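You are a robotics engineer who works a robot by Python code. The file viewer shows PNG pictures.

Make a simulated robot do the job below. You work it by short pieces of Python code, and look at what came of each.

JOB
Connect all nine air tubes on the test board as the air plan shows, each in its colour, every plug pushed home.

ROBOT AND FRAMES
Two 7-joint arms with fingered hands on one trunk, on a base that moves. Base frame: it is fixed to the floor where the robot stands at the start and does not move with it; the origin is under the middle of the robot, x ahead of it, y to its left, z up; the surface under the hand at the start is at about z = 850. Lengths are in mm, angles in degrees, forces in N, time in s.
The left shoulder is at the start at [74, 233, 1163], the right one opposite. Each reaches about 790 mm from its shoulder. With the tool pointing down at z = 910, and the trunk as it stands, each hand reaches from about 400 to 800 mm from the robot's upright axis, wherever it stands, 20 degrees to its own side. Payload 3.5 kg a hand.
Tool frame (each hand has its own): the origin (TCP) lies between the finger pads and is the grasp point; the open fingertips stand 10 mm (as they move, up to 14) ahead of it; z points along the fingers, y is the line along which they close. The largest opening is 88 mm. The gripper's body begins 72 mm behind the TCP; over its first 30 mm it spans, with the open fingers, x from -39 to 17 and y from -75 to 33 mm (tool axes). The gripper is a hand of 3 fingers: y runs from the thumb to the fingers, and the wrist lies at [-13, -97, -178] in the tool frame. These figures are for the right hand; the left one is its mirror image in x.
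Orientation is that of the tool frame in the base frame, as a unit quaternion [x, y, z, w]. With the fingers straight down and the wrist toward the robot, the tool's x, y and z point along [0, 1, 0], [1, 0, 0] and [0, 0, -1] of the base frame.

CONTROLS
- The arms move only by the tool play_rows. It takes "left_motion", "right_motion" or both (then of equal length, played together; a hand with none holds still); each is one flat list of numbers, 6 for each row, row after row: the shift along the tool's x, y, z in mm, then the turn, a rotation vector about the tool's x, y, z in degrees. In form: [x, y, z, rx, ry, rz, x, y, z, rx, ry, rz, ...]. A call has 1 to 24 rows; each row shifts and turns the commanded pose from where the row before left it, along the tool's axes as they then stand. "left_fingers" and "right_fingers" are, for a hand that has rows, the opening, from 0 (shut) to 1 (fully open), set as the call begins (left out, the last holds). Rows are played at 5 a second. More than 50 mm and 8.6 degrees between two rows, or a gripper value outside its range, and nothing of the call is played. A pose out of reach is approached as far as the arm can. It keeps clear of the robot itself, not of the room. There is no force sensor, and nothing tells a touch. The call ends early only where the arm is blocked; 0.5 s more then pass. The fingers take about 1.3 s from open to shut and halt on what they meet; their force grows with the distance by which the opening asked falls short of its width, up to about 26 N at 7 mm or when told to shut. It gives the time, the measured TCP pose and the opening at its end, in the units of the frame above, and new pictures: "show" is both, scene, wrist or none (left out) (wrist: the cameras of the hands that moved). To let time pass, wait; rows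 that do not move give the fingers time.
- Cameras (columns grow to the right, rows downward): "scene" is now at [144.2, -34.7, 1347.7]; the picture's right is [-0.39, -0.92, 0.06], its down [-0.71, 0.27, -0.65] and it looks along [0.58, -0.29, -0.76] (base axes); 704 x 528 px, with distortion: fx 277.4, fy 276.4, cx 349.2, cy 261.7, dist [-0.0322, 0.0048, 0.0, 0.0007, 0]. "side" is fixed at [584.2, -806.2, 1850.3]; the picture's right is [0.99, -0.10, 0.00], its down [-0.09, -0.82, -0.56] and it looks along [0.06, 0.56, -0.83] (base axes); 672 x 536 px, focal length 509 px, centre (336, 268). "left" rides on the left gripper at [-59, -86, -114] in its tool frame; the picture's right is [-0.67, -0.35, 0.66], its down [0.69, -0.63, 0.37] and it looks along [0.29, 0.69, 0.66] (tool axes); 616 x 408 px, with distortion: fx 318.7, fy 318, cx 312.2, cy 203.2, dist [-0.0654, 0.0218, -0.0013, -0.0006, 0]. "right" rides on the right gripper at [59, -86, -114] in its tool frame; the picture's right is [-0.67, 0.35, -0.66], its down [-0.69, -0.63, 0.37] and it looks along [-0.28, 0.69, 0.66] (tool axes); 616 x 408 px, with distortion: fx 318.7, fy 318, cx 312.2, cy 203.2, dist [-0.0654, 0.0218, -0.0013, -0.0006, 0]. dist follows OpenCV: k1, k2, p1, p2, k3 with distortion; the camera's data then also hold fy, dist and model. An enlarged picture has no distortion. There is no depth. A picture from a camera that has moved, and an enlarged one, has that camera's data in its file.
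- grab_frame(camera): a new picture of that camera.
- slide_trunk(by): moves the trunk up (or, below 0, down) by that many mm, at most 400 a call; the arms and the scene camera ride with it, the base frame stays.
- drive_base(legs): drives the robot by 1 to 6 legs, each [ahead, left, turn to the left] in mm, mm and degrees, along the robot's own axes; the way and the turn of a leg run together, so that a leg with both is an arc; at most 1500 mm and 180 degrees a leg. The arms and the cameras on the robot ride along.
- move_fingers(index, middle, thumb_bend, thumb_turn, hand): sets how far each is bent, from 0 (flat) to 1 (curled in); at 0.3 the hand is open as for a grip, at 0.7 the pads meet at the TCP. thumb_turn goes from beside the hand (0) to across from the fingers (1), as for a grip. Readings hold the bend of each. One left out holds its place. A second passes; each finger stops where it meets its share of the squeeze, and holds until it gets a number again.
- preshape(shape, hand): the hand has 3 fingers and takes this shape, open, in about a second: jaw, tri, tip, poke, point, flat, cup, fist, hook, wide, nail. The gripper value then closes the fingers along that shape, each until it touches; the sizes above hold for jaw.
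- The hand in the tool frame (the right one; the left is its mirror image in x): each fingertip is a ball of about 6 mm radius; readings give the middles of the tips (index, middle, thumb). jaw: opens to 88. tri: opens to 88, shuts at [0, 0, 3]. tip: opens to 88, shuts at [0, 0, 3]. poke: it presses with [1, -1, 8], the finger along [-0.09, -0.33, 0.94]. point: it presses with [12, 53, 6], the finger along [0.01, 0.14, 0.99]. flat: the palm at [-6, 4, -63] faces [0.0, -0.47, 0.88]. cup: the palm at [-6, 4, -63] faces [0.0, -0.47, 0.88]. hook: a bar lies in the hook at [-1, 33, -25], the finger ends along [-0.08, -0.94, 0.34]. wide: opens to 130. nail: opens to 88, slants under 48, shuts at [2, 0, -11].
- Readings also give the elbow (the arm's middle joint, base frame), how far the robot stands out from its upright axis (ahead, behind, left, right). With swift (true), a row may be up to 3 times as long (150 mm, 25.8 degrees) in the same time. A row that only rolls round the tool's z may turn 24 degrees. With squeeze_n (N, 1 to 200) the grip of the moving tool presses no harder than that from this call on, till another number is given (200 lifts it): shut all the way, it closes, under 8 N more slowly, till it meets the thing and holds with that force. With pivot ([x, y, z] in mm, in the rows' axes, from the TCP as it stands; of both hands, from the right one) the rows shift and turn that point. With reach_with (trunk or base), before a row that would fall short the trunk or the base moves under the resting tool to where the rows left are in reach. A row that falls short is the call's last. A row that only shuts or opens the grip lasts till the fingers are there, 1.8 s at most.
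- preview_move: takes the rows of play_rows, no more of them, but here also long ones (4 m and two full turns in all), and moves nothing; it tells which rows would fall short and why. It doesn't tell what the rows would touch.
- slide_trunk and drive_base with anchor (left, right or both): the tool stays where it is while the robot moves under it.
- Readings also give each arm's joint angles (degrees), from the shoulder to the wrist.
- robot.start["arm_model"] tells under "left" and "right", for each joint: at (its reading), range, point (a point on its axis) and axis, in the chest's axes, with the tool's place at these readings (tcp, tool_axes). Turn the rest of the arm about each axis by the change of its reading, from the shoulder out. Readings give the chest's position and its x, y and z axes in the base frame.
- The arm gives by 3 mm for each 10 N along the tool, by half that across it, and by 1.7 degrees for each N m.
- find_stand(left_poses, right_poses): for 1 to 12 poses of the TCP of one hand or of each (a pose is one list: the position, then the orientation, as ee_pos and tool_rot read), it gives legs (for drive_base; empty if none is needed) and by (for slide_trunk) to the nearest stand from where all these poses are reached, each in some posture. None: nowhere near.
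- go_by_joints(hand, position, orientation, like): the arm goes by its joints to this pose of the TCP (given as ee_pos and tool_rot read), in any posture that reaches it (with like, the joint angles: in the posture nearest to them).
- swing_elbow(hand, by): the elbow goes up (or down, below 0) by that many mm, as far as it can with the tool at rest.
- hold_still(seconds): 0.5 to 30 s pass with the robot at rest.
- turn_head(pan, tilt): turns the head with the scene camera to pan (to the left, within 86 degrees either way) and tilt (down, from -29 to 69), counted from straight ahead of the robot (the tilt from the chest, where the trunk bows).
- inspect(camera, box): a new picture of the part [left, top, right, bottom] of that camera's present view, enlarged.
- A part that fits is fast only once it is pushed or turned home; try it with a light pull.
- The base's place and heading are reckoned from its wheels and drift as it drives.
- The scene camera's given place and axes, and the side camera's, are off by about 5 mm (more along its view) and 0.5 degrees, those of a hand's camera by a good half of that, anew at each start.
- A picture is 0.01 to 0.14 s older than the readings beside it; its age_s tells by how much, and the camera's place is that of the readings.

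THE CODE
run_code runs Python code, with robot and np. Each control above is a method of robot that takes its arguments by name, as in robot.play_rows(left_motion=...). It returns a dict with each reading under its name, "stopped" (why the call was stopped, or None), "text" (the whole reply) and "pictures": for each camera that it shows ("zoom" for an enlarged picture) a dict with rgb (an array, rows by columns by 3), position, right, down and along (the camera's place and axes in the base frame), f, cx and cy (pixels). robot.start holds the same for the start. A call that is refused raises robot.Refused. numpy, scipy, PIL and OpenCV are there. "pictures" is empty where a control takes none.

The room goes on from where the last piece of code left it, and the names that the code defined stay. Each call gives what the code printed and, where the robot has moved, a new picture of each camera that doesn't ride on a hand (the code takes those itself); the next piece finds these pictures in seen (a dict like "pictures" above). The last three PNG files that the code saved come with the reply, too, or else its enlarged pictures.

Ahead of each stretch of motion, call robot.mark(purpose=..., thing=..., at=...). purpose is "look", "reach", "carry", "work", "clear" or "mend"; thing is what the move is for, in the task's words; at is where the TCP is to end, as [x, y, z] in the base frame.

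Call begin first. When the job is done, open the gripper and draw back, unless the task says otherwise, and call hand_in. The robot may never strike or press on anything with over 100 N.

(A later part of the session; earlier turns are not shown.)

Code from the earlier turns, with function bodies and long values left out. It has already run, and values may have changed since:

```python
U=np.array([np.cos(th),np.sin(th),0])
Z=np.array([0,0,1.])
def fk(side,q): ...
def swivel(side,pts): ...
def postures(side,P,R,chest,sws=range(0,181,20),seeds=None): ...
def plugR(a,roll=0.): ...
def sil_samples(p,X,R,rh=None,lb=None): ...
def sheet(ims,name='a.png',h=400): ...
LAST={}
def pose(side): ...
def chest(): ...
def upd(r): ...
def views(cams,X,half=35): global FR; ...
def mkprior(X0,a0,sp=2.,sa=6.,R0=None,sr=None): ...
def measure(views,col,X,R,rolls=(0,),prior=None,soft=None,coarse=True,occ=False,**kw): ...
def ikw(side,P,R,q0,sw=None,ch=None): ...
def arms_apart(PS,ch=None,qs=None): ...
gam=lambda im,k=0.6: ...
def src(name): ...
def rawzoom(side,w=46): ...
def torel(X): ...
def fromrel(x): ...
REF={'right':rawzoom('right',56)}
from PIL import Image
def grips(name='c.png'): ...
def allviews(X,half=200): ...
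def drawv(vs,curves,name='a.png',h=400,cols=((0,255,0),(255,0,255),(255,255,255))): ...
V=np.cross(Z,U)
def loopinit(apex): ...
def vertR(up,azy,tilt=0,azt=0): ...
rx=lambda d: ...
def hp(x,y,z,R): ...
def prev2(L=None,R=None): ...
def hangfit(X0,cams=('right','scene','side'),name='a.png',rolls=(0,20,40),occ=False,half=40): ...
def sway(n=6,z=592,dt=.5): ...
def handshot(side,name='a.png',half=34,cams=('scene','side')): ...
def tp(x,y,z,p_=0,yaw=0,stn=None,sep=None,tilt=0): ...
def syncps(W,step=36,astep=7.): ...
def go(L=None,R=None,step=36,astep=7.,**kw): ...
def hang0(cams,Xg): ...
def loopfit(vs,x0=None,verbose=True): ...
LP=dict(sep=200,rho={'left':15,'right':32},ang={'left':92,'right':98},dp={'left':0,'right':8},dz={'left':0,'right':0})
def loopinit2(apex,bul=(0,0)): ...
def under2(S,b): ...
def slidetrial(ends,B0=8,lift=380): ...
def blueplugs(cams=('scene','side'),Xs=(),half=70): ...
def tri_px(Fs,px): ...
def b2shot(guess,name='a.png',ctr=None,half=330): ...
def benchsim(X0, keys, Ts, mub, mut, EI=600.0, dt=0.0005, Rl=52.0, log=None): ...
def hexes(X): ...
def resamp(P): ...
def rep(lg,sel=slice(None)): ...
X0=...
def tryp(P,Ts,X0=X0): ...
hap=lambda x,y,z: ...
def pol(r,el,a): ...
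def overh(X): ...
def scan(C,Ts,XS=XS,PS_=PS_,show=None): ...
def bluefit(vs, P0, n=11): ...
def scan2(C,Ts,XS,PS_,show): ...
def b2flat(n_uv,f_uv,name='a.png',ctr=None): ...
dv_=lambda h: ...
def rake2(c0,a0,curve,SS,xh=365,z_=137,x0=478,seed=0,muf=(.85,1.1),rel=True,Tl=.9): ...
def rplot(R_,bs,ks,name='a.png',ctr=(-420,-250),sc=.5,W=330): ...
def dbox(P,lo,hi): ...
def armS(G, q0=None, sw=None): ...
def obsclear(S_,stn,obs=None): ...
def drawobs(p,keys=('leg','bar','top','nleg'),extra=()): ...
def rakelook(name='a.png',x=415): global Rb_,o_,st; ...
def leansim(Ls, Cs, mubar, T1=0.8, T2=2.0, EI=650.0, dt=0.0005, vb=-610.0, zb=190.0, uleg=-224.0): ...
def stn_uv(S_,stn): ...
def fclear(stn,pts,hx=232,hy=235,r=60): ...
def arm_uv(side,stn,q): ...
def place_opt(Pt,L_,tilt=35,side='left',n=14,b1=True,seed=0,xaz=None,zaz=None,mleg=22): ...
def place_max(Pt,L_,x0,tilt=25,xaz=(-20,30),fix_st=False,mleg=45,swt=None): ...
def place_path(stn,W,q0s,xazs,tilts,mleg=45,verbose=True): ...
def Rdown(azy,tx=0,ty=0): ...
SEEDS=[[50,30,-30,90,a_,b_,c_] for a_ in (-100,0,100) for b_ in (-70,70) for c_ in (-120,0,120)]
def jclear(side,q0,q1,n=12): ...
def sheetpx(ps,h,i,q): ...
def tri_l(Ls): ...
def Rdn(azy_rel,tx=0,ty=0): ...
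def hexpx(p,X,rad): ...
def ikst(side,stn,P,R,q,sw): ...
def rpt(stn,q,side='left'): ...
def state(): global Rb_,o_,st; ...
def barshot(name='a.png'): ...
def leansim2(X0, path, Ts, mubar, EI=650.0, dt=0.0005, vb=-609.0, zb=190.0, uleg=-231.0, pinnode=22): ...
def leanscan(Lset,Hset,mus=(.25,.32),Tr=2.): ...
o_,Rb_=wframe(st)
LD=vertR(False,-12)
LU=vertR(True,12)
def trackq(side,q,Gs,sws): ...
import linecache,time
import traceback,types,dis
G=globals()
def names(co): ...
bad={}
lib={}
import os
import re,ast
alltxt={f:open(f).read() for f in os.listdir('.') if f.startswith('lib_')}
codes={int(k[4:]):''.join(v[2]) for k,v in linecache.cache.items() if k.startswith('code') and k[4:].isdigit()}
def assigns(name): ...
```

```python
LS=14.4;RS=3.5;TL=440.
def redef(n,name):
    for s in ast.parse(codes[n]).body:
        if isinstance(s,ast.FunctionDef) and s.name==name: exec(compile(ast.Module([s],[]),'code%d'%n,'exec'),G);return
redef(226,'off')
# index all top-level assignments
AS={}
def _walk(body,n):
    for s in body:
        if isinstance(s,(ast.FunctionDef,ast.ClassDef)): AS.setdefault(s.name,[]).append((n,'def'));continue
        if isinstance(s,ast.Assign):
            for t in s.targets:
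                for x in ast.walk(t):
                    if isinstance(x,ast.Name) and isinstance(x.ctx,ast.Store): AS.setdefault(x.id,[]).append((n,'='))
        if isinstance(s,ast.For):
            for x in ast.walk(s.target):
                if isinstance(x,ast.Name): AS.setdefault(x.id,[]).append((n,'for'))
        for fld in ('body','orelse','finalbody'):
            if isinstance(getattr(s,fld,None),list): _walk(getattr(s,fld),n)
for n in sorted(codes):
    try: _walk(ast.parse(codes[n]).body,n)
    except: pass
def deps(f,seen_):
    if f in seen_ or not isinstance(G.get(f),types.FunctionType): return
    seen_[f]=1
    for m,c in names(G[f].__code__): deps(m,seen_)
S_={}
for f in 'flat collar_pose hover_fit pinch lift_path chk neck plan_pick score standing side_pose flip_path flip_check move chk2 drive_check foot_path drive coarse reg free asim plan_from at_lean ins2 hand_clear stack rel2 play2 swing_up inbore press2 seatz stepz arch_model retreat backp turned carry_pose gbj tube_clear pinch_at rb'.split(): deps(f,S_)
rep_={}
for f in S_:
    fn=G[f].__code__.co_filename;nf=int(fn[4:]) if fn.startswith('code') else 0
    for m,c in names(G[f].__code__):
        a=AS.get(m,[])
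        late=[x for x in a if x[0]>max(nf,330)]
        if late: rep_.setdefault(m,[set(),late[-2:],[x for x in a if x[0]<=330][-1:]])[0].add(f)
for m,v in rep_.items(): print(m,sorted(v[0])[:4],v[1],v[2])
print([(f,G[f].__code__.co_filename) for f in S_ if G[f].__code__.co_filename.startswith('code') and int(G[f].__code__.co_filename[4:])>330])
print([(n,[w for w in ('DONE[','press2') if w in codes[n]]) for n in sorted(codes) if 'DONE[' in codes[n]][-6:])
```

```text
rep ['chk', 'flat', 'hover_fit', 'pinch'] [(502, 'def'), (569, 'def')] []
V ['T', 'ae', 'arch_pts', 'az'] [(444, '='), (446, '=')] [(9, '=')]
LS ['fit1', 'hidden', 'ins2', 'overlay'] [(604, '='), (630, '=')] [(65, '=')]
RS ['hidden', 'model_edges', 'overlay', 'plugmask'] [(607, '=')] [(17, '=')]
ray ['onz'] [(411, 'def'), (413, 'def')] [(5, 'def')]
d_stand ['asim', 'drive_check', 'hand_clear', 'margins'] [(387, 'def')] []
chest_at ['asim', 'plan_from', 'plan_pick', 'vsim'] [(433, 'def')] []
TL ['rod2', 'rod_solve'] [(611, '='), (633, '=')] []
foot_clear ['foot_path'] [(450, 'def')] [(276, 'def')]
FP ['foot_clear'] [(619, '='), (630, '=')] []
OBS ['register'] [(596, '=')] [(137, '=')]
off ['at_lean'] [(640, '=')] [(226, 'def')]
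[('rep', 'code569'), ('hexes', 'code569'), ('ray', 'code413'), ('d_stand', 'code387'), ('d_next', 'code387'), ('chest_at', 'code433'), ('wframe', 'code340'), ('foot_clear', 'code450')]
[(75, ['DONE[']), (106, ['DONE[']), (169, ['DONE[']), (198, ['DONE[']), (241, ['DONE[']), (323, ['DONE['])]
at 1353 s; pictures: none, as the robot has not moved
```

```python
def libdef(name):
    for f,t in alltxt.items():
        for s in ast.parse(t).body:
            if isinstance(s,ast.FunctionDef) and s.name==name: print(f,ast.get_source_segment(t,s)[:700])
def cdef(n,name):
    for s in ast.parse(codes[n]).body:
        if isinstance(s,ast.FunctionDef) and s.name==name: print(n,ast.get_source_segment(codes[n],s)[:700])
libdef('rep');cdef(502,'rep');cdef(569,'rep');print(AS.get('hexes'));print(V,U,Z)
sw_=sway(4,z=610,dt=.5)
X0=fromrel([*sw_.mean(0),610]);gY=hangfit(X0,cams=('scene','side'),occ=True,half=34)
P,R=pose('left');print(torel(P),LAST['left_grip_width'],LAST['right_fingertips']);print((Rb_.T@R).round(2))
grips('c.png')
```

```text
lib_vis.py def rep(f,n=''): print(n,uv(f['X']),'a',tv(f['a']).round(3).tolist(),'tip',uv(f['tip']),'inl %.2f n %d sc %.1f'%(f['inl'],f['n'],f.get('score',0)),'sd',f.get('sdtip'),f.get('sda'),'off',f['off'].round(1).tolist())
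502 def rep(opts,lg,nb=8):
  for j,o_ in enumerate(opts):
    I=list(range(nb*j,nb*j+nb));print(np.round(o_[1]).tolist(),'swung',np.median(simrel(lg[0][1][I]),0).round(),np.median(azs(lg[0])[I]).round(),'cross',[cross_at(lg[0],b) for b in I[:2]],'| low',np.median(simrel(lg[2][1][I]),0).round(),[cross_at(lg[2],b) for b in I[:3]],'\n     drag',[lg[3][0][b] for b in I],'end',[lg[5][0][b] for b in I])
569 def rep(lg,sel=slice(None)):
    for X,s,N in lg:
        a,b=hexes(X[sel]);print('  s',s[sel].round().astype(int),'N',N[sel].round(2),'| far',np.median(a,0).round(),'near',b.round().astype(int).tolist())
[(569, 'def')]
[0.09 1.   0.  ] [ 1.   -0.09  0.  ] [0. 0. 1.]
1356.9 [[529.4, 24.6], [517.6, 19.6], [528.9, 23.4], [517.0, 19.7]] mean [523.2  21.8] sd [5.9 2.2]
plug rel [530.   21.  614.5] axis [-0.11  0.04 -0.99] inl 0.64 n 11 [[0.0, 0.0], [0.0, 0.0]]
[525.29 134.66 586.4 ] 63.8 [[7.1, -2.2, 2.3], [-6.2, -0.3, 3.2], [0.0, -0.2, 2.9]]
[[ 0.21  0.98  0.  ]
 [-0.98  0.21  0.  ]
 [ 0.    0.    1.  ]]
left 63.8 [0.4, 0.4, 0.42, 0.99] [[-7.6, 38.6, 2.6], [7.1, 38.2, 3.8], [0.2, -39.1, 1.9]]
right 0.2 [0.71, 0.71, 0.7, 1.0] [[7.1, -2.2, 2.3], [-6.2, -0.3, 3.2], [0.0, -0.2, 2.9]]
at 1357 s; pictures: scene, side, a.png, c.png
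```

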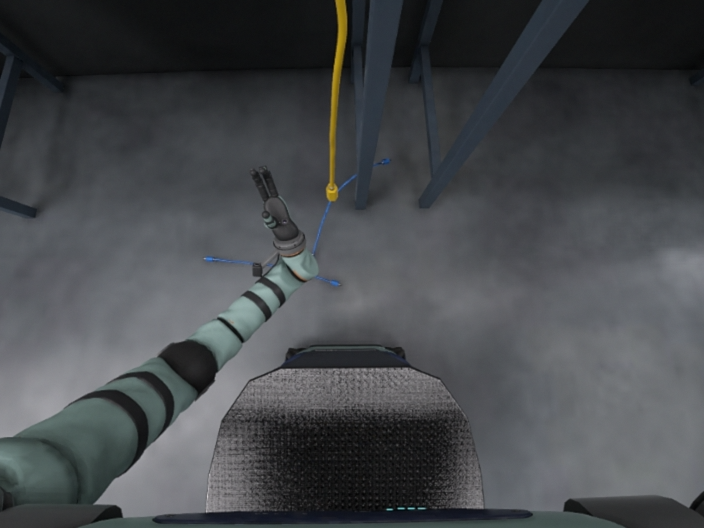

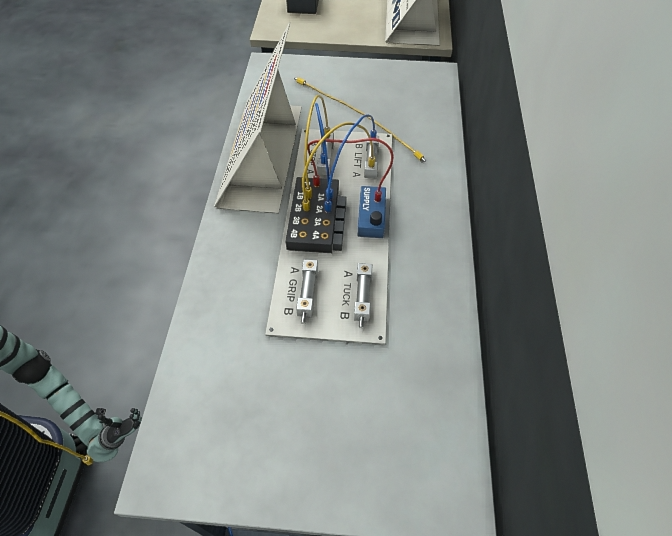

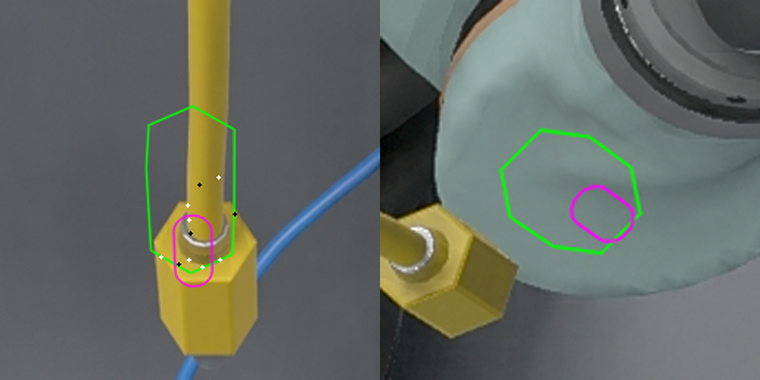

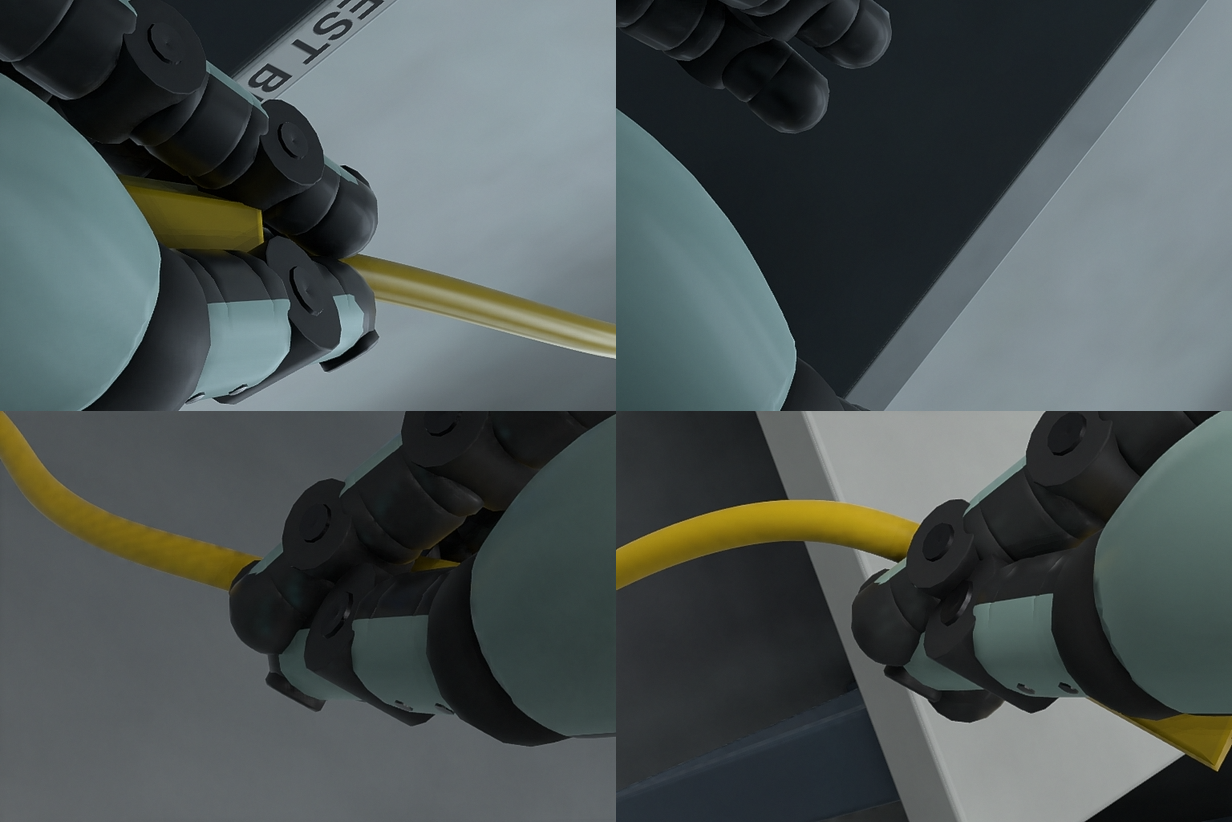

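```python
def relib(name):
    for f,t in alltxt.items():
        for s in ast.parse(t).body:
            if isinstance(s,ast.FunctionDef) and s.name==name: exec(ast.get_source_segment(t,s),G)
relib('rep')
Xs_=[]
for i in range(7):
    upd(robot.hold_still(seconds=.5+.13*(i%3)));Xs_.append(torel(hang0(('scene','side'),fromrel([515,15,605]))))
Xs_=np.array(Xs_);print(Xs_.round().tolist(),Xs_.mean(0));print(LAST['time_s'])
Xm=fromrel(Xs_.mean(0));G_=(Xm+Z*23.5-LU@np.array([0,0,3.]),LU);print(torel(G_[0]));print(prev2([G_],None))
vs=views(['scene','side'],Xm,60);sheet([gam(p['rgb'],.7) for p in vs],'a.png',500)
```

```text
[[525.0, 16.0, 605.0], [512.0, 12.0, 605.0], [525.0, 16.0, 605.0], [512.0, 13.0, 605.0], [518.0, 13.0, 618.0], [516.0, 15.0, 599.0], [519.0, 15.0, 592.0]] [518.47  14.25 604.25]
1365.7
[518.47  14.25 624.75]
every row is in reach
at 1367 s; pictures: scene, side, a.png
```

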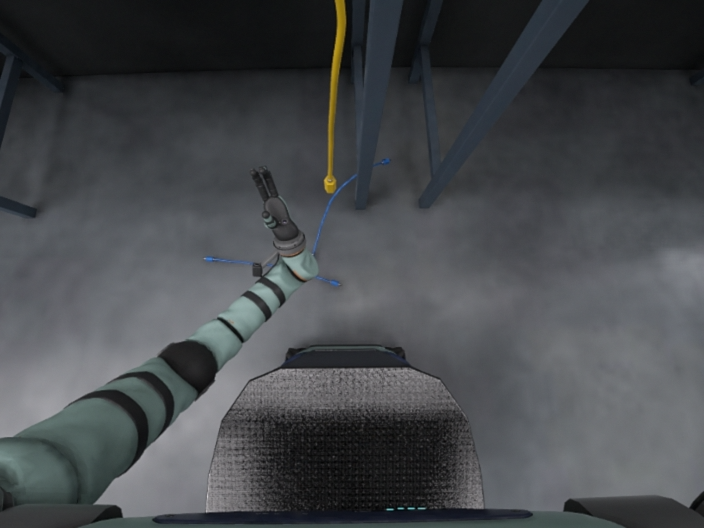

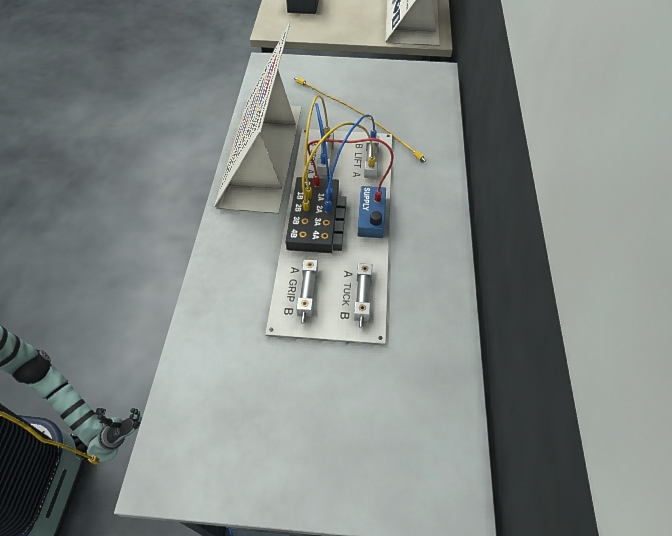

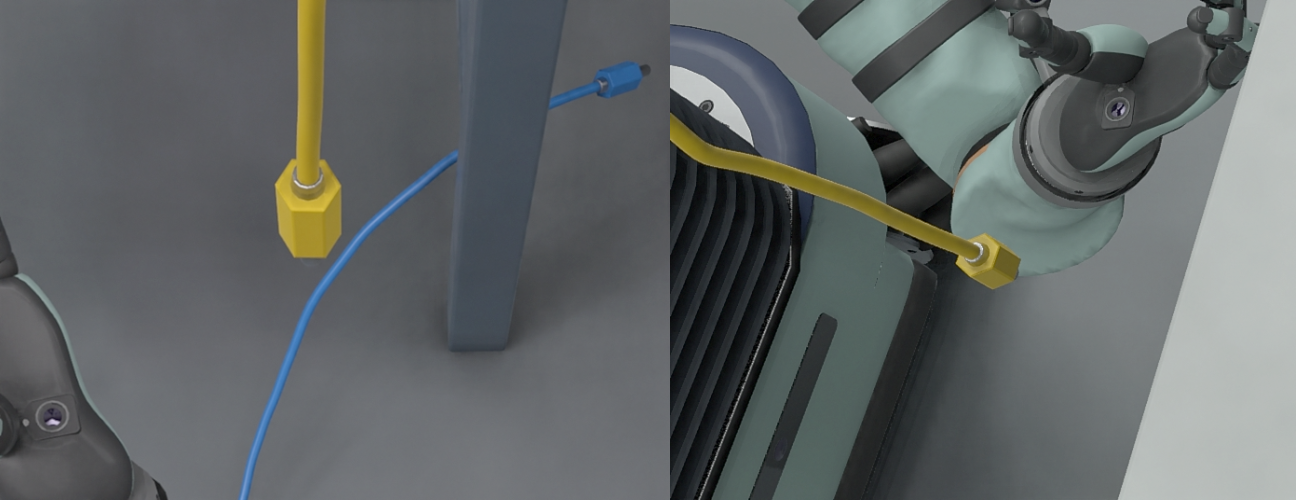

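```python
robot.mark(purpose='mend',thing='yellow tube',at=G_[0].round().tolist())
r=go([hp(521,60,612,LU),G_],None,step=20)
P,R=pose('left');print(torel(P))
hs=[]
for i in range(5):
    upd(robot.hold_still(seconds=.5+.13*(i%3)));hs.append(R.T@(hang0(('scene','side','left'),Xm)-P))
print(np.round(hs).tolist(),np.mean(hs,0))
gY=hangfit(P+R@hs[-1],cams=('left','scene','side'),occ=True,half=34);hx=R.T@(gY['X']-P);print('hex in tool',hx.round(1),(R.T@gY['a']).round(2))
```

```text
left 10 rows t 1370.1 tcp rel [518.   15.1 626.8] miss [-0.4  0.9  2.1] 0.1 deg grip 63.8 q [  47   -1  -42   56 -102 -113  -20] elbow [262. 183. 583.]
[517.96  15.09 626.8 ]
[[1.0, -7.0, -9.0], [-0.0, 4.0, -9.0], [1.0, -7.0, -9.0], [1.0, -1.0, -6.0], [1.0, -2.0, -9.0]] [ 0.68 -2.81 -8.55]
plug rel [515.2  19.3 622.4] axis [-0.07  0.03 -1.  ] inl 0.84 n 63 [[0.0, 0.0], [1.4, 3.3], [-1.4, 2.1]]
hex in tool [-4.7 -1.8 -4.4] [-0.05 -0.06 -1.  ]
at 1381 s; pictures: scene, side, a.png
```

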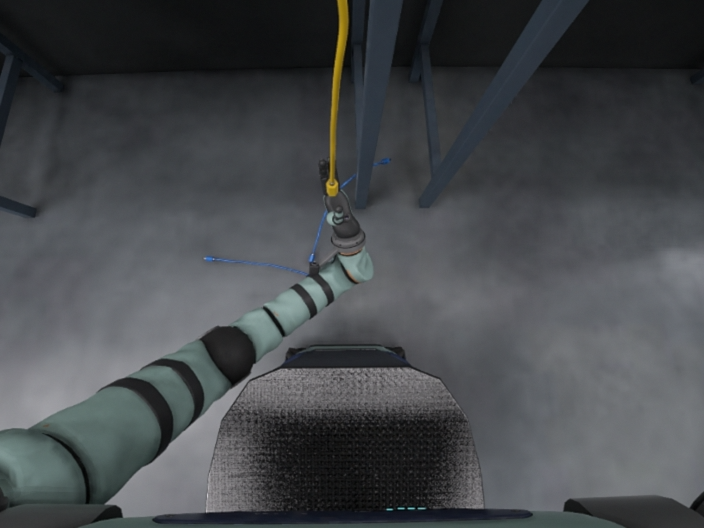

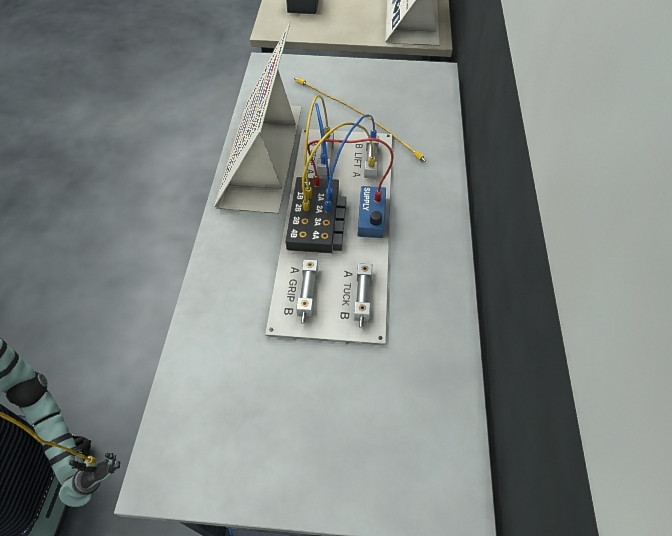

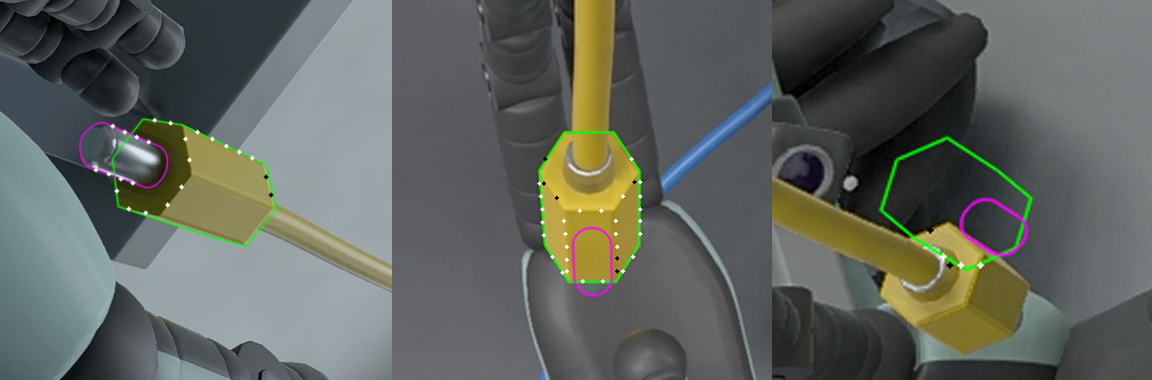

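```python
P,R=pose('left');hs=[]
for i in range(4):
    upd(robot.hold_still(seconds=.5+.13*(i%3)));g=hangfit(P+R@[-4,-2,-5],cams=('left','scene'),occ=True,half=34);hs.append(R.T@(g['X']-P))
hs=np.array(hs);print(hs.round(1).tolist());hm=np.median(hs,0)
if np.abs(hm-[-4,-2,-5]).max()<7:
    d=(hm-np.array([0,0,-20.5]))/3;print(d*3);r=upd(robot.play_rows(left_motion=[*map(float,d),0,0,0]*3+[0]*6*2,left_fingers=0.3,squeeze_n=8))
    upd(robot.hold_still(seconds=4));P,R=pose('left')
    for i in range(3):
        upd(robot.hold_still(seconds=.5));g=hangfit(P+R@[0,0,-20],cams=('left','scene'),occ=True,half=34);print('hex in tool',(R.T@(g['X']-P)).round(1),(R.T@g['a']).round(2))
```

```text
plug rel [519.2  18.6 622.9] axis [-0.08  0.04 -1.  ] inl 0.77 n 66 [[0.0, 0.0], [-0.9, 1.1]]
plug rel [512.8  16.1 622.8] axis [-0.06  0.02 -1.  ] inl 0.95 n 55 [[0.0, 0.0], [-0.8, 0.0]]
plug rel [518.4  18.1 622.7] axis [-0.08  0.04 -1.  ] inl 0.79 n 66 [[0.0, 0.0], [-1.1, 1.0]]
plug rel [514.4  16.4 619.7] axis [-0.06  0.02 -1.  ] inl 0.69 n 54 [[0.0, 0.0], [-1.1, -0.8]]
[[-3.1, 1.9, -3.9], [-2.1, -4.8, -4.0], [-2.8, 1.0, -4.1], [-2.0, -3.2, -7.1]]
[-2.47 -1.09 16.46]
plug rel [515.4  16.8 620.6] axis [-0.1   0.04 -0.99] inl 0.86 n 50 [[0.0, 0.0], [-1.6, -0.3]]
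hex in tool [ -0.8  -0.5 -21.2] [-0.06 -0.09 -0.99]
plug rel [516.   17.6 620.6] axis [-0.1   0.04 -0.99] inl 0.86 n 50 [[0.0, 0.0], [-1.5, -0.2]]
hex in tool [ -1.4   0.2 -21.2] [-0.06 -0.09 -0.99]
plug rel [515.6  17.  620.6] axis [-0.1   0.04 -0.99] inl 0.86 n 50 [[0.0, 0.0], [-1.5, -0.2]]
hex in tool [ -0.9  -0.3 -21.2] [-0.06 -0.09 -0.99]
at 1394 s; pictures: scene, side, a.png
```

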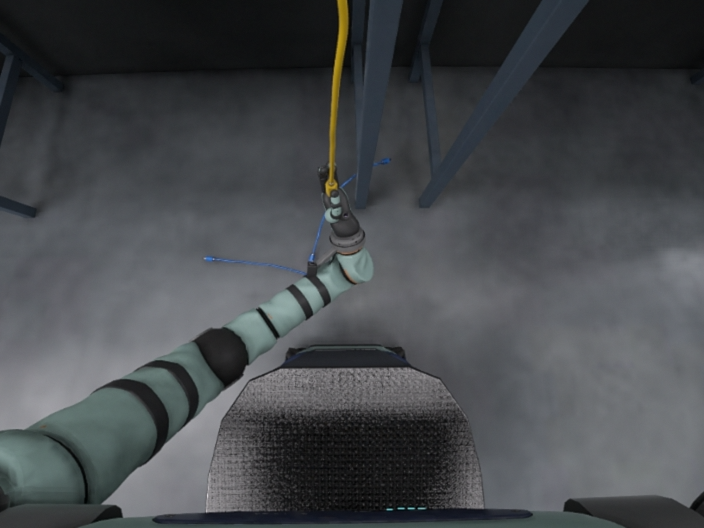

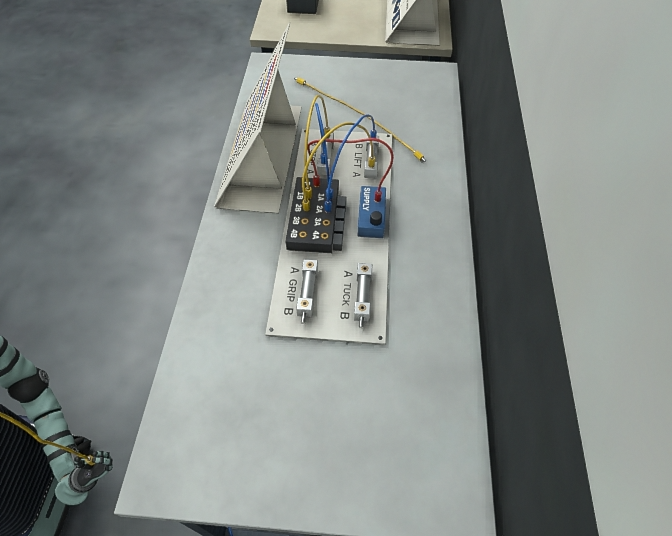

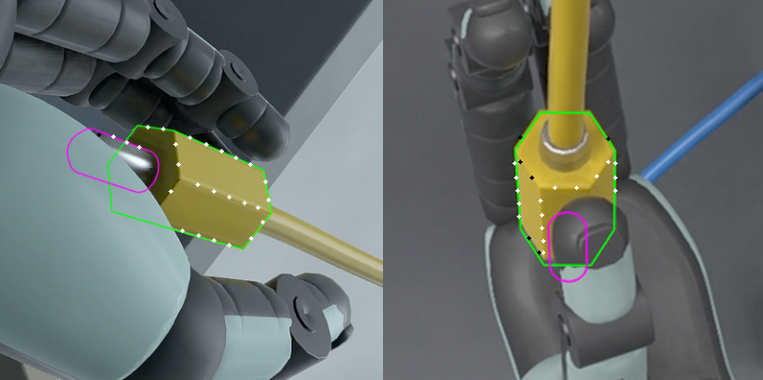

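```python
r=upd(robot.play_rows(left_motion=[-0.6,0,0,0,0,0]+[0]*6*8,left_fingers=0.0,squeeze_n=5));upd(robot.hold_still(seconds=1));print(LAST['left_grip_width'],LAST['left_bend'],LAST['left_fingertips'])
handshot('left');grips('c.png')
```

```text
0.3 [0.71, 0.7, 0.7, 1.0] [[-6.9, -0.3, 3.3], [6.5, 3.6, 4.9], [0.9, -9.8, 2.6]]
left 0.3 [0.71, 0.7, 0.7, 1.0] [[-6.9, -0.3, 3.3], [6.5, 3.6, 4.9], [0.9, -9.8, 2.6]]
right 0.2 [0.71, 0.71, 0.7, 1.0] [[7.1, -2.2, 2.3], [-6.2, -0.3, 3.2], [0.0, -0.2, 2.9]]
at 1398 s; pictures: scene, side, a.png, c.png
```

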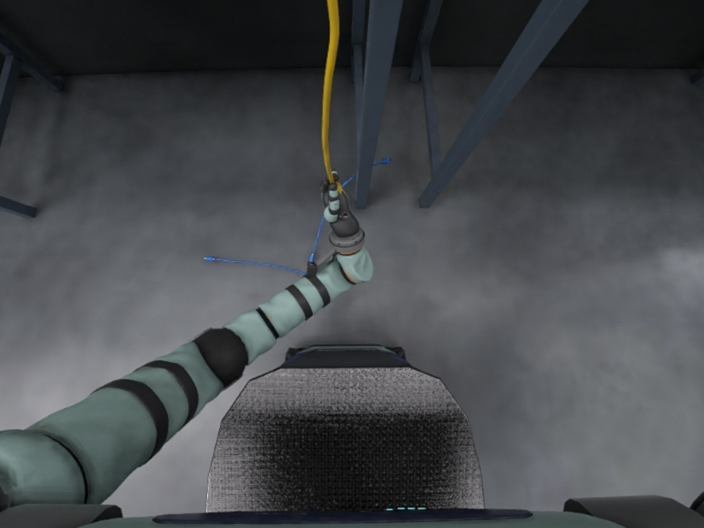

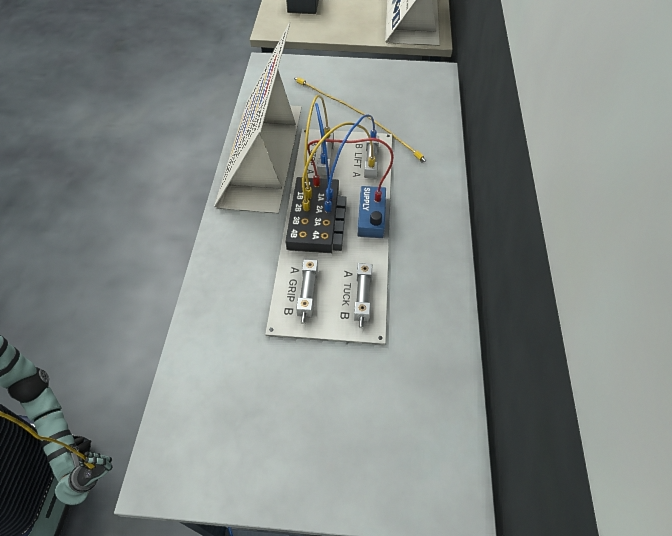

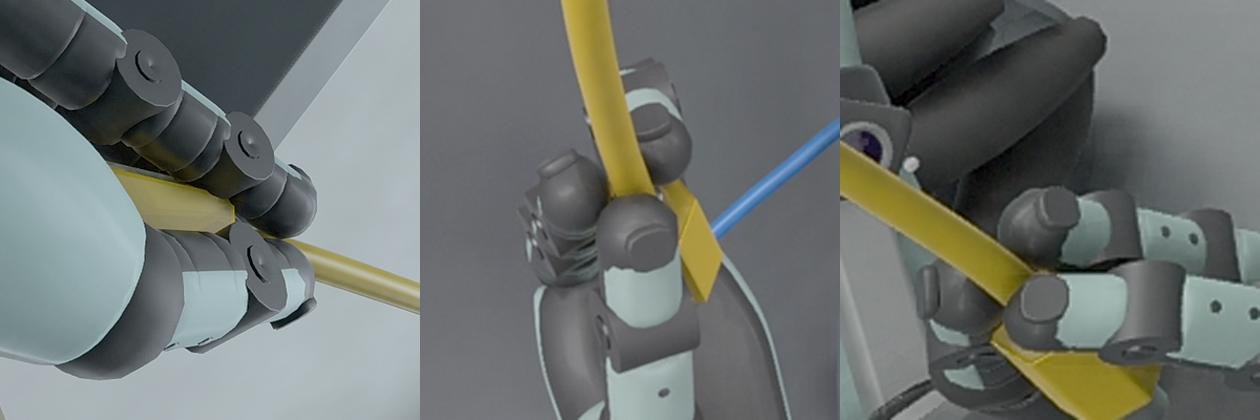

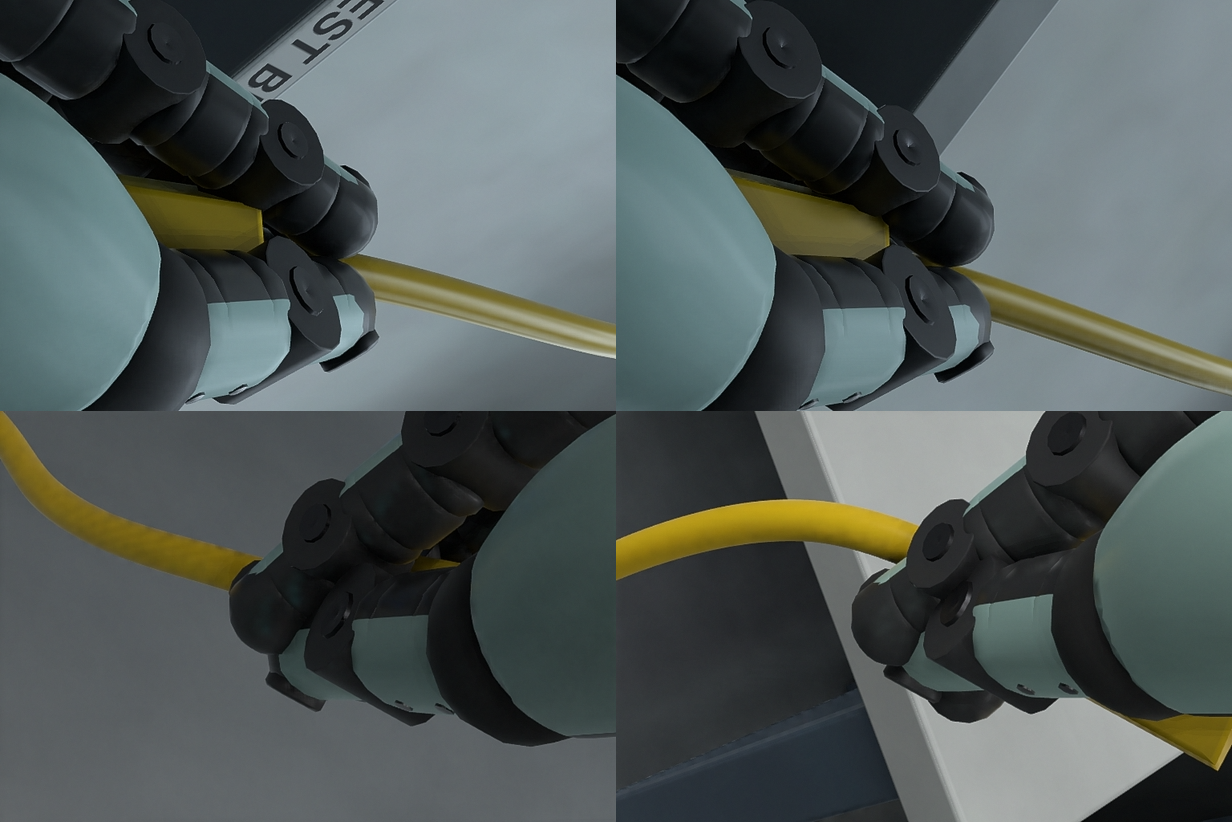

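```python
print(LP);REF['left']=rawzoom('left',56)
E1=tp(490,0,470,4);E2=tp(440,0,290,4)
Lp=[hp(520,40,645,rx(-170)@LD),hp(520,95,634,rx(-142)@LD),hp(510,160,605,rx(-96)@LD),hp(500,150,560,rx(-45)@LD),E1['left'],E2['left']]
Rp=[hp(536,-30,1012,vertR(False,33)),hp(542,-42,950,vertR(False,33)),hp(550,-65,830,vertR(False,32)),hp(540,-90,660,vertR(False,32)),E1['right'],E2['right']]
PS=syncps({'left':Lp,'right':Rp},42,7.6);print(len(PS['left']),np.round([np.linalg.norm(a[0]-b[0]) for a,b in zip(PS['left'],PS['right'])][::4]),arms_apart(PS));pv=prev2(Lp,Rp);print(pv)
if 'every row' in pv:
    robot.mark(purpose='mend',thing='blue tube on the floor',at=fromrel([440,0,290]).round().tolist())
    r=go(Lp,Rp,step=42,astep=7.6);grips('c.png')
    if r: vs=allviews(fromrel([440,0,200]),190);LC,LX=loopfit(vs,loopinit(fromrel([445,5,130])));drawv(vs,[LC],'a.png')
```

```text
{'sep': 200, 'rho': {'left': 15, 'right': 32}, 'ang': {'left': 92, 'right': 98}, 'dp': {'left': 0, 'right': 8}, 'dz': {'left': 0, 'right': 0}}
34 [409. 357. 341. 328. 296. 266. 220. 200. 199.] 88.30611315335295
left hand would fall short: row 5, 6 (row 5: joint 5 at its end (1 is at the shoulder); short by 61.0 mm and 28.0 degrees; another posture of the arm reaches the last pose; with reach_with the robot looks for a place from which the rows are in reach)
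at 1398 s; pictures: scene, side, 4219_zoom.png
```

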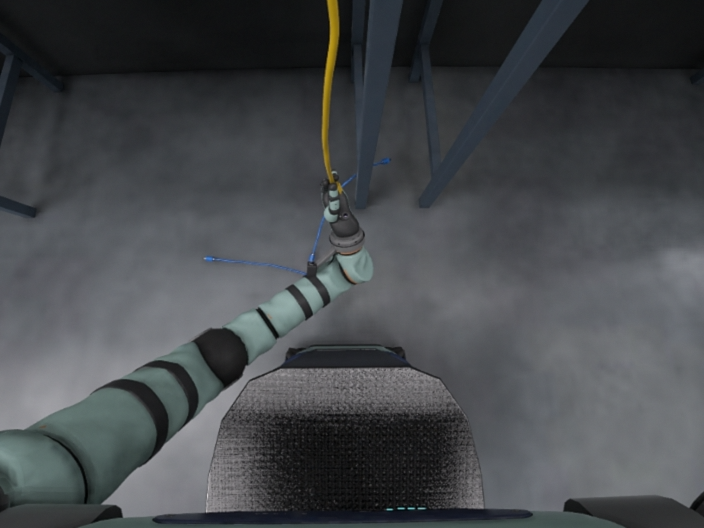

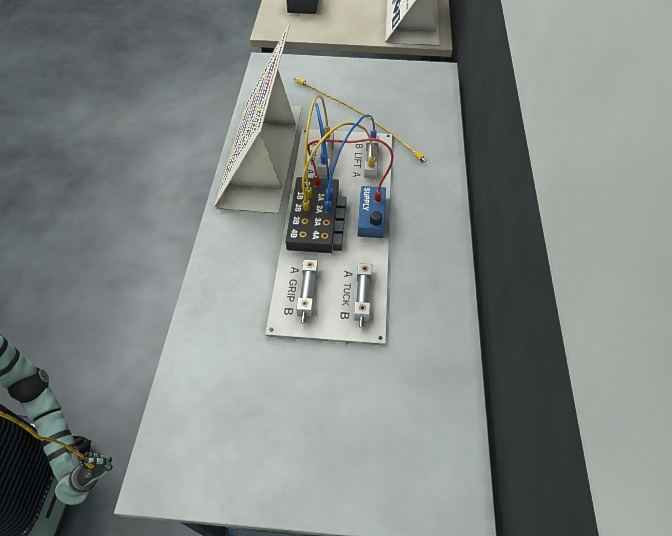

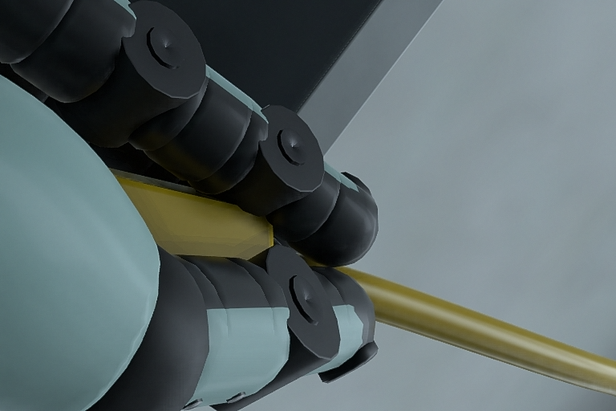

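```python
for n in (662,663,664): print('#####',n);print(codes[n][:1500])
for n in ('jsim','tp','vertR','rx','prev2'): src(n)
print([j['range'] for j in robot.start['arm_model']['left']['joints']] if 'joints' in robot.start['arm_model']['left'] else robot.start['arm_model']['left'].keys())
Image.new('RGB',(8,8)).save('a.png')
```

```text
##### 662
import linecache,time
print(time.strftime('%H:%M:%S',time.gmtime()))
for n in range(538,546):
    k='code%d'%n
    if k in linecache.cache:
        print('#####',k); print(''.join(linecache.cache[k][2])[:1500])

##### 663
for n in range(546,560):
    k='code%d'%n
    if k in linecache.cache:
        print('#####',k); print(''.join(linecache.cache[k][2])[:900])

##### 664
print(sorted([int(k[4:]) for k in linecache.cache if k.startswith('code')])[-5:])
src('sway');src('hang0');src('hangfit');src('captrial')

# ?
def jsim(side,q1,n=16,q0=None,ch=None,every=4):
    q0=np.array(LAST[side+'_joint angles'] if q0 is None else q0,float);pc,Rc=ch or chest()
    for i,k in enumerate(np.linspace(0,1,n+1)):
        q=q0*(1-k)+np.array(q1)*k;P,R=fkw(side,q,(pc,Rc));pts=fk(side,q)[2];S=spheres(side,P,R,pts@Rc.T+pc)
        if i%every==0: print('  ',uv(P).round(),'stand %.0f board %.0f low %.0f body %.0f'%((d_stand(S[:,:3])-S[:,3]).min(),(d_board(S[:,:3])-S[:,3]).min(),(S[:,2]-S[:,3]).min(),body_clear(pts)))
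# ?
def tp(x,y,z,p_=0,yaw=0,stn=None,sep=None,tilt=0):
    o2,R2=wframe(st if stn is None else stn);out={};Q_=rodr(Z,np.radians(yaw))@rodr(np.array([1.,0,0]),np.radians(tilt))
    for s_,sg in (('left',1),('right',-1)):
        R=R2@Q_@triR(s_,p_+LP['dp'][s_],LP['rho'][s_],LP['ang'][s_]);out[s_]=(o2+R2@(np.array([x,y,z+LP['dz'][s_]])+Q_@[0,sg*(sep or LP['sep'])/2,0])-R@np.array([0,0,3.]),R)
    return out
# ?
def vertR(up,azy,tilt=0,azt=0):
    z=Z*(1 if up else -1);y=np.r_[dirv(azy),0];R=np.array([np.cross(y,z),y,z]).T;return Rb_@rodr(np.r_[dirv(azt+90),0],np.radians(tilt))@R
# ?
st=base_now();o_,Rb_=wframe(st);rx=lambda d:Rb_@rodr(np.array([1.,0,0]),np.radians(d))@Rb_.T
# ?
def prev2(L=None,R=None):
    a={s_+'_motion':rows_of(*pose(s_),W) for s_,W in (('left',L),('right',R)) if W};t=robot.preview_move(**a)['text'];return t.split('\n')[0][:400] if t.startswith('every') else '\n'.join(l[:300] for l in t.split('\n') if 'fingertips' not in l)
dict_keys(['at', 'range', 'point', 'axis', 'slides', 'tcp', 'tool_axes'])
at 1398 s; pictures: a.png
```

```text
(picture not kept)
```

```python
for n in (660,661): print('#####',n);print(codes[n][:1500])
print(np.round(robot.start['arm_model']['left']['range']).tolist())
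print((Rb_.T@LD).round(2),(Rb_.T@E1['left'][1]).round(2))
print(prev2(Lp[:4],None))
for k in (1,2,3): print(k,prev2(Lp[:k]+[E1['left']],None)[:200])
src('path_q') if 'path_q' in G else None
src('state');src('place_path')
```

```text
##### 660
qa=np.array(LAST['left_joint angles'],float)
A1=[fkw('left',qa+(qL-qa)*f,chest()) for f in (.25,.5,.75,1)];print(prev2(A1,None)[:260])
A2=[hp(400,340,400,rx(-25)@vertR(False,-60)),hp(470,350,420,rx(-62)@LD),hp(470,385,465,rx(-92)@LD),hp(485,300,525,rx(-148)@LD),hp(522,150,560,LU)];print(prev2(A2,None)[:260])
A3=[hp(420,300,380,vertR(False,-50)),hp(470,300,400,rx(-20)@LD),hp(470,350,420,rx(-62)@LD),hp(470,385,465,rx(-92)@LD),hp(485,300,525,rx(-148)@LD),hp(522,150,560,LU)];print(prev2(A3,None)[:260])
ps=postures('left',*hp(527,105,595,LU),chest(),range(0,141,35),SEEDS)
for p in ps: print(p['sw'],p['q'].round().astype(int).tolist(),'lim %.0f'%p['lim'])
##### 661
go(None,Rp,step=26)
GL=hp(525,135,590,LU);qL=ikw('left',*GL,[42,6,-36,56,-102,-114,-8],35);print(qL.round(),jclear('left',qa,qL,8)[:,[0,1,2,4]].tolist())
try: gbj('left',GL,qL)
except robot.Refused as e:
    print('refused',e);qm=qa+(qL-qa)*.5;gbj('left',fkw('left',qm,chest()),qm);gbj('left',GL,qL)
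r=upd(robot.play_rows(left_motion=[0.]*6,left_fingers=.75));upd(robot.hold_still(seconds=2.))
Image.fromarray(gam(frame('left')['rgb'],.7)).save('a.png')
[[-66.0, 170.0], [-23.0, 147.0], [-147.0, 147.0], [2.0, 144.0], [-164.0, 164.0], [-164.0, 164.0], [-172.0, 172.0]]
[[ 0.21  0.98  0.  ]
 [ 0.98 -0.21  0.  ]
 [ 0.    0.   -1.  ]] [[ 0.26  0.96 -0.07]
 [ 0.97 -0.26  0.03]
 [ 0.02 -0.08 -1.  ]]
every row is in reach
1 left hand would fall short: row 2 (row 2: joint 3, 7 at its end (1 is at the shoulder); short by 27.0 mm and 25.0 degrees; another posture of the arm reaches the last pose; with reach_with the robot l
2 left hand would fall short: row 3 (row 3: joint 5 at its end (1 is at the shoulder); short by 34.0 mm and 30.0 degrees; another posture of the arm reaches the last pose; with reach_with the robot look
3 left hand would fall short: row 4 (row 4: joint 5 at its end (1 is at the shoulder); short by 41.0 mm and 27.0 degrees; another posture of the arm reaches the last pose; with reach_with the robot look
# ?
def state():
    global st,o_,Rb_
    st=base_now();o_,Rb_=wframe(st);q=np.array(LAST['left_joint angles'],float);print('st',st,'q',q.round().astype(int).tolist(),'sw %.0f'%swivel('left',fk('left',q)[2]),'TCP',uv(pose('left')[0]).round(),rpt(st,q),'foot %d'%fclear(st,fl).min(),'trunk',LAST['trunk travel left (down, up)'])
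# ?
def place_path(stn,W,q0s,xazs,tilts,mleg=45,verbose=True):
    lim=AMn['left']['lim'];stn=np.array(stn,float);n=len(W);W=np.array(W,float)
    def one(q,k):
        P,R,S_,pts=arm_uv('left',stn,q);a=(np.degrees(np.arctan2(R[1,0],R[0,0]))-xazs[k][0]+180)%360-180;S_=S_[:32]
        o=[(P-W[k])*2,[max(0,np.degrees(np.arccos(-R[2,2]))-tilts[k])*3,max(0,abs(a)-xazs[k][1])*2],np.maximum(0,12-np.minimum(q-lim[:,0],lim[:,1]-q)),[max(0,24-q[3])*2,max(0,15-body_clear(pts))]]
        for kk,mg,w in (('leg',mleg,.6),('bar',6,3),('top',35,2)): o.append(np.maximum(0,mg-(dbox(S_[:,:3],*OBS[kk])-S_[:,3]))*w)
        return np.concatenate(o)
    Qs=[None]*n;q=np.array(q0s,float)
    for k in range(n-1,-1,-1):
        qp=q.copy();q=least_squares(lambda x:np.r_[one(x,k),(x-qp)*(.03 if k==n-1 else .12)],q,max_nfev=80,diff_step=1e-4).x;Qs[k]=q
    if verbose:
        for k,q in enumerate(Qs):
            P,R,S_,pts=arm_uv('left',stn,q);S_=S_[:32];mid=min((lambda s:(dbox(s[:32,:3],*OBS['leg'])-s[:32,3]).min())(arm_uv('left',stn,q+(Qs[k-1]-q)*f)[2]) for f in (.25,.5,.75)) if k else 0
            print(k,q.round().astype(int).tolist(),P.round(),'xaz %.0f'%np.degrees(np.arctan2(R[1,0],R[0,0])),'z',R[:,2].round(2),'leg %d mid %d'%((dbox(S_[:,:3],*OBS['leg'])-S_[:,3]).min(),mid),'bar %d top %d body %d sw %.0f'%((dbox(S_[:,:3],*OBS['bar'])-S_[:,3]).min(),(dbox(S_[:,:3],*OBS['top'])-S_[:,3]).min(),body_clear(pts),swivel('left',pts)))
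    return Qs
at 1398 s; pictures: scene, side
```

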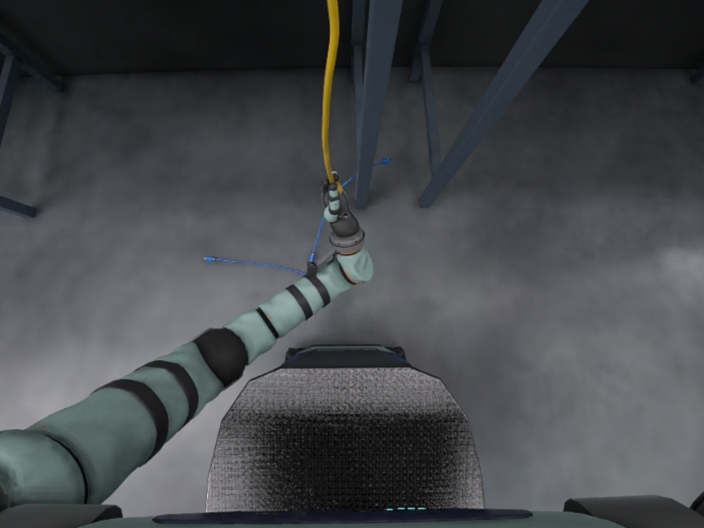

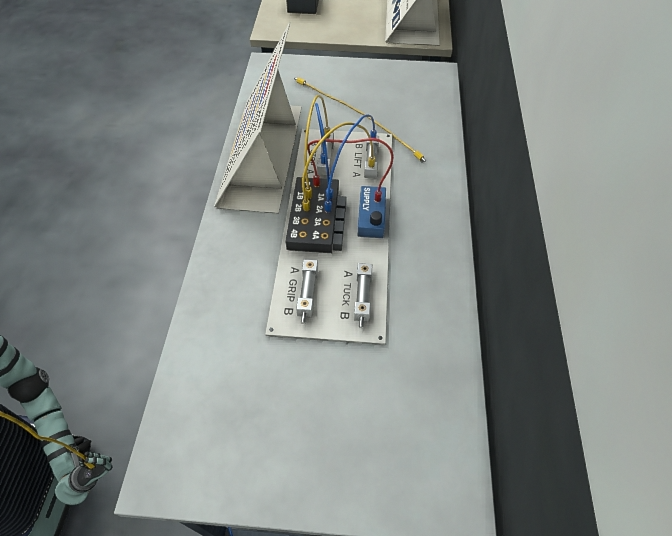

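```python
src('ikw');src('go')
q0=np.array(LAST['left_joint angles'],float);print(swivel('left',fk('left',q0)[2]))
PSl=PS['left']
for sw in (15,35,55,80):
    q=q0.copy();out=[]
    for i,(P,R) in enumerate(PSl):
        qn=ikw('left',P,R,q,35+(sw-35)*min(1,i/12))
        if qn is None: out.append(None);continue
        q=qn
        if i%5==3: out.append(q[3:].round().astype(int).tolist())
    print(sw,out)
print(prev2(PSl[:24],None)[:300]);print(prev2(PSl[1::2]+[PSl[-1]],None)[:300])
for p in postures('left',*E2['left'],chest(),range(0,141,35),SEEDS): print(p['sw'],p['q'].round().astype(int).tolist(),'lim %.0f'%p['lim'])
```

```text
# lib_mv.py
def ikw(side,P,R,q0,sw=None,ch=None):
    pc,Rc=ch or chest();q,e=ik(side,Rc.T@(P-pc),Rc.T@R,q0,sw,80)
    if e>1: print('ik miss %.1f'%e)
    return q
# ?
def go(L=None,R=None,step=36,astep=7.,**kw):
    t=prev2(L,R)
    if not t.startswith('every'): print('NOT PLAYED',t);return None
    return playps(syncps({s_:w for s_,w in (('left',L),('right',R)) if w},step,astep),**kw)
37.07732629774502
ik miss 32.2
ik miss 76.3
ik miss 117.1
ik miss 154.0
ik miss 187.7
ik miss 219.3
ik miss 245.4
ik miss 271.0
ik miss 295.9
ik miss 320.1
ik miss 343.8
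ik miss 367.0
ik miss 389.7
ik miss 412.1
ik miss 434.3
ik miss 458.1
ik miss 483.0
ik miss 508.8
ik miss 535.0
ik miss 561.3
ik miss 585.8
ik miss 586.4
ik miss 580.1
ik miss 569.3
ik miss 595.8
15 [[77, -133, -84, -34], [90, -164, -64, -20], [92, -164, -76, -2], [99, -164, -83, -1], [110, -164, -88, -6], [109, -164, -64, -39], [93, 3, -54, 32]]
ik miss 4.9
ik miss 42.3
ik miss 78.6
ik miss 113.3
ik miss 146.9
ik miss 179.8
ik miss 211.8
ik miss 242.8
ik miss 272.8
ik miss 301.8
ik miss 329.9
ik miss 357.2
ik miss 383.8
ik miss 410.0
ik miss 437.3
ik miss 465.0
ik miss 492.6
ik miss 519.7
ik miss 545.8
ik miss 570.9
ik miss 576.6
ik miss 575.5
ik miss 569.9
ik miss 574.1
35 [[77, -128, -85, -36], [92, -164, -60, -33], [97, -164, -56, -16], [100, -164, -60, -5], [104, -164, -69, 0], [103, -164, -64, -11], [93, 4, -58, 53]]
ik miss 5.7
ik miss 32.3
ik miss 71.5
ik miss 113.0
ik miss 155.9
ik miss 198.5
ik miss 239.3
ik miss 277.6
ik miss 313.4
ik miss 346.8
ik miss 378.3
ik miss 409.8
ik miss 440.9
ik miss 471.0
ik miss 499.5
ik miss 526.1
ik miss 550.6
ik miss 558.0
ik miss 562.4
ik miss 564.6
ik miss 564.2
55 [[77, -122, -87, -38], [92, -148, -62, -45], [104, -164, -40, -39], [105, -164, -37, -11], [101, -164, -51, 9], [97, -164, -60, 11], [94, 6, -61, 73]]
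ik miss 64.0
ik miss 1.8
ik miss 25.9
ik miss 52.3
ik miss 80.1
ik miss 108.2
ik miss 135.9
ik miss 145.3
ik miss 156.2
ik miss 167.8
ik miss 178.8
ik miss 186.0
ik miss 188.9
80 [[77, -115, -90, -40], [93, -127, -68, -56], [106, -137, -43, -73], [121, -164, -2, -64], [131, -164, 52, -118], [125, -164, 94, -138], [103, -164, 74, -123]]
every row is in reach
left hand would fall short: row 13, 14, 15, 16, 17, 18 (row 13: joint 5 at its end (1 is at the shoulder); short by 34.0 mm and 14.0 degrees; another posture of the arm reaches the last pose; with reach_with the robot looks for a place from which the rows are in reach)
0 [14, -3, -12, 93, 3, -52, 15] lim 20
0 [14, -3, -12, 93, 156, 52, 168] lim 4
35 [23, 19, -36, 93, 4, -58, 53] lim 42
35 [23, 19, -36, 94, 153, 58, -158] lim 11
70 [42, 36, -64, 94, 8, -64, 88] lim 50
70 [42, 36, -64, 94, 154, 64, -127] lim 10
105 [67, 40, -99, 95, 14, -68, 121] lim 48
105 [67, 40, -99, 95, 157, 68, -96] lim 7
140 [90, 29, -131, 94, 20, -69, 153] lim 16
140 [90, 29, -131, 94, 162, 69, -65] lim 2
at 1398 s; pictures: scene, side
```

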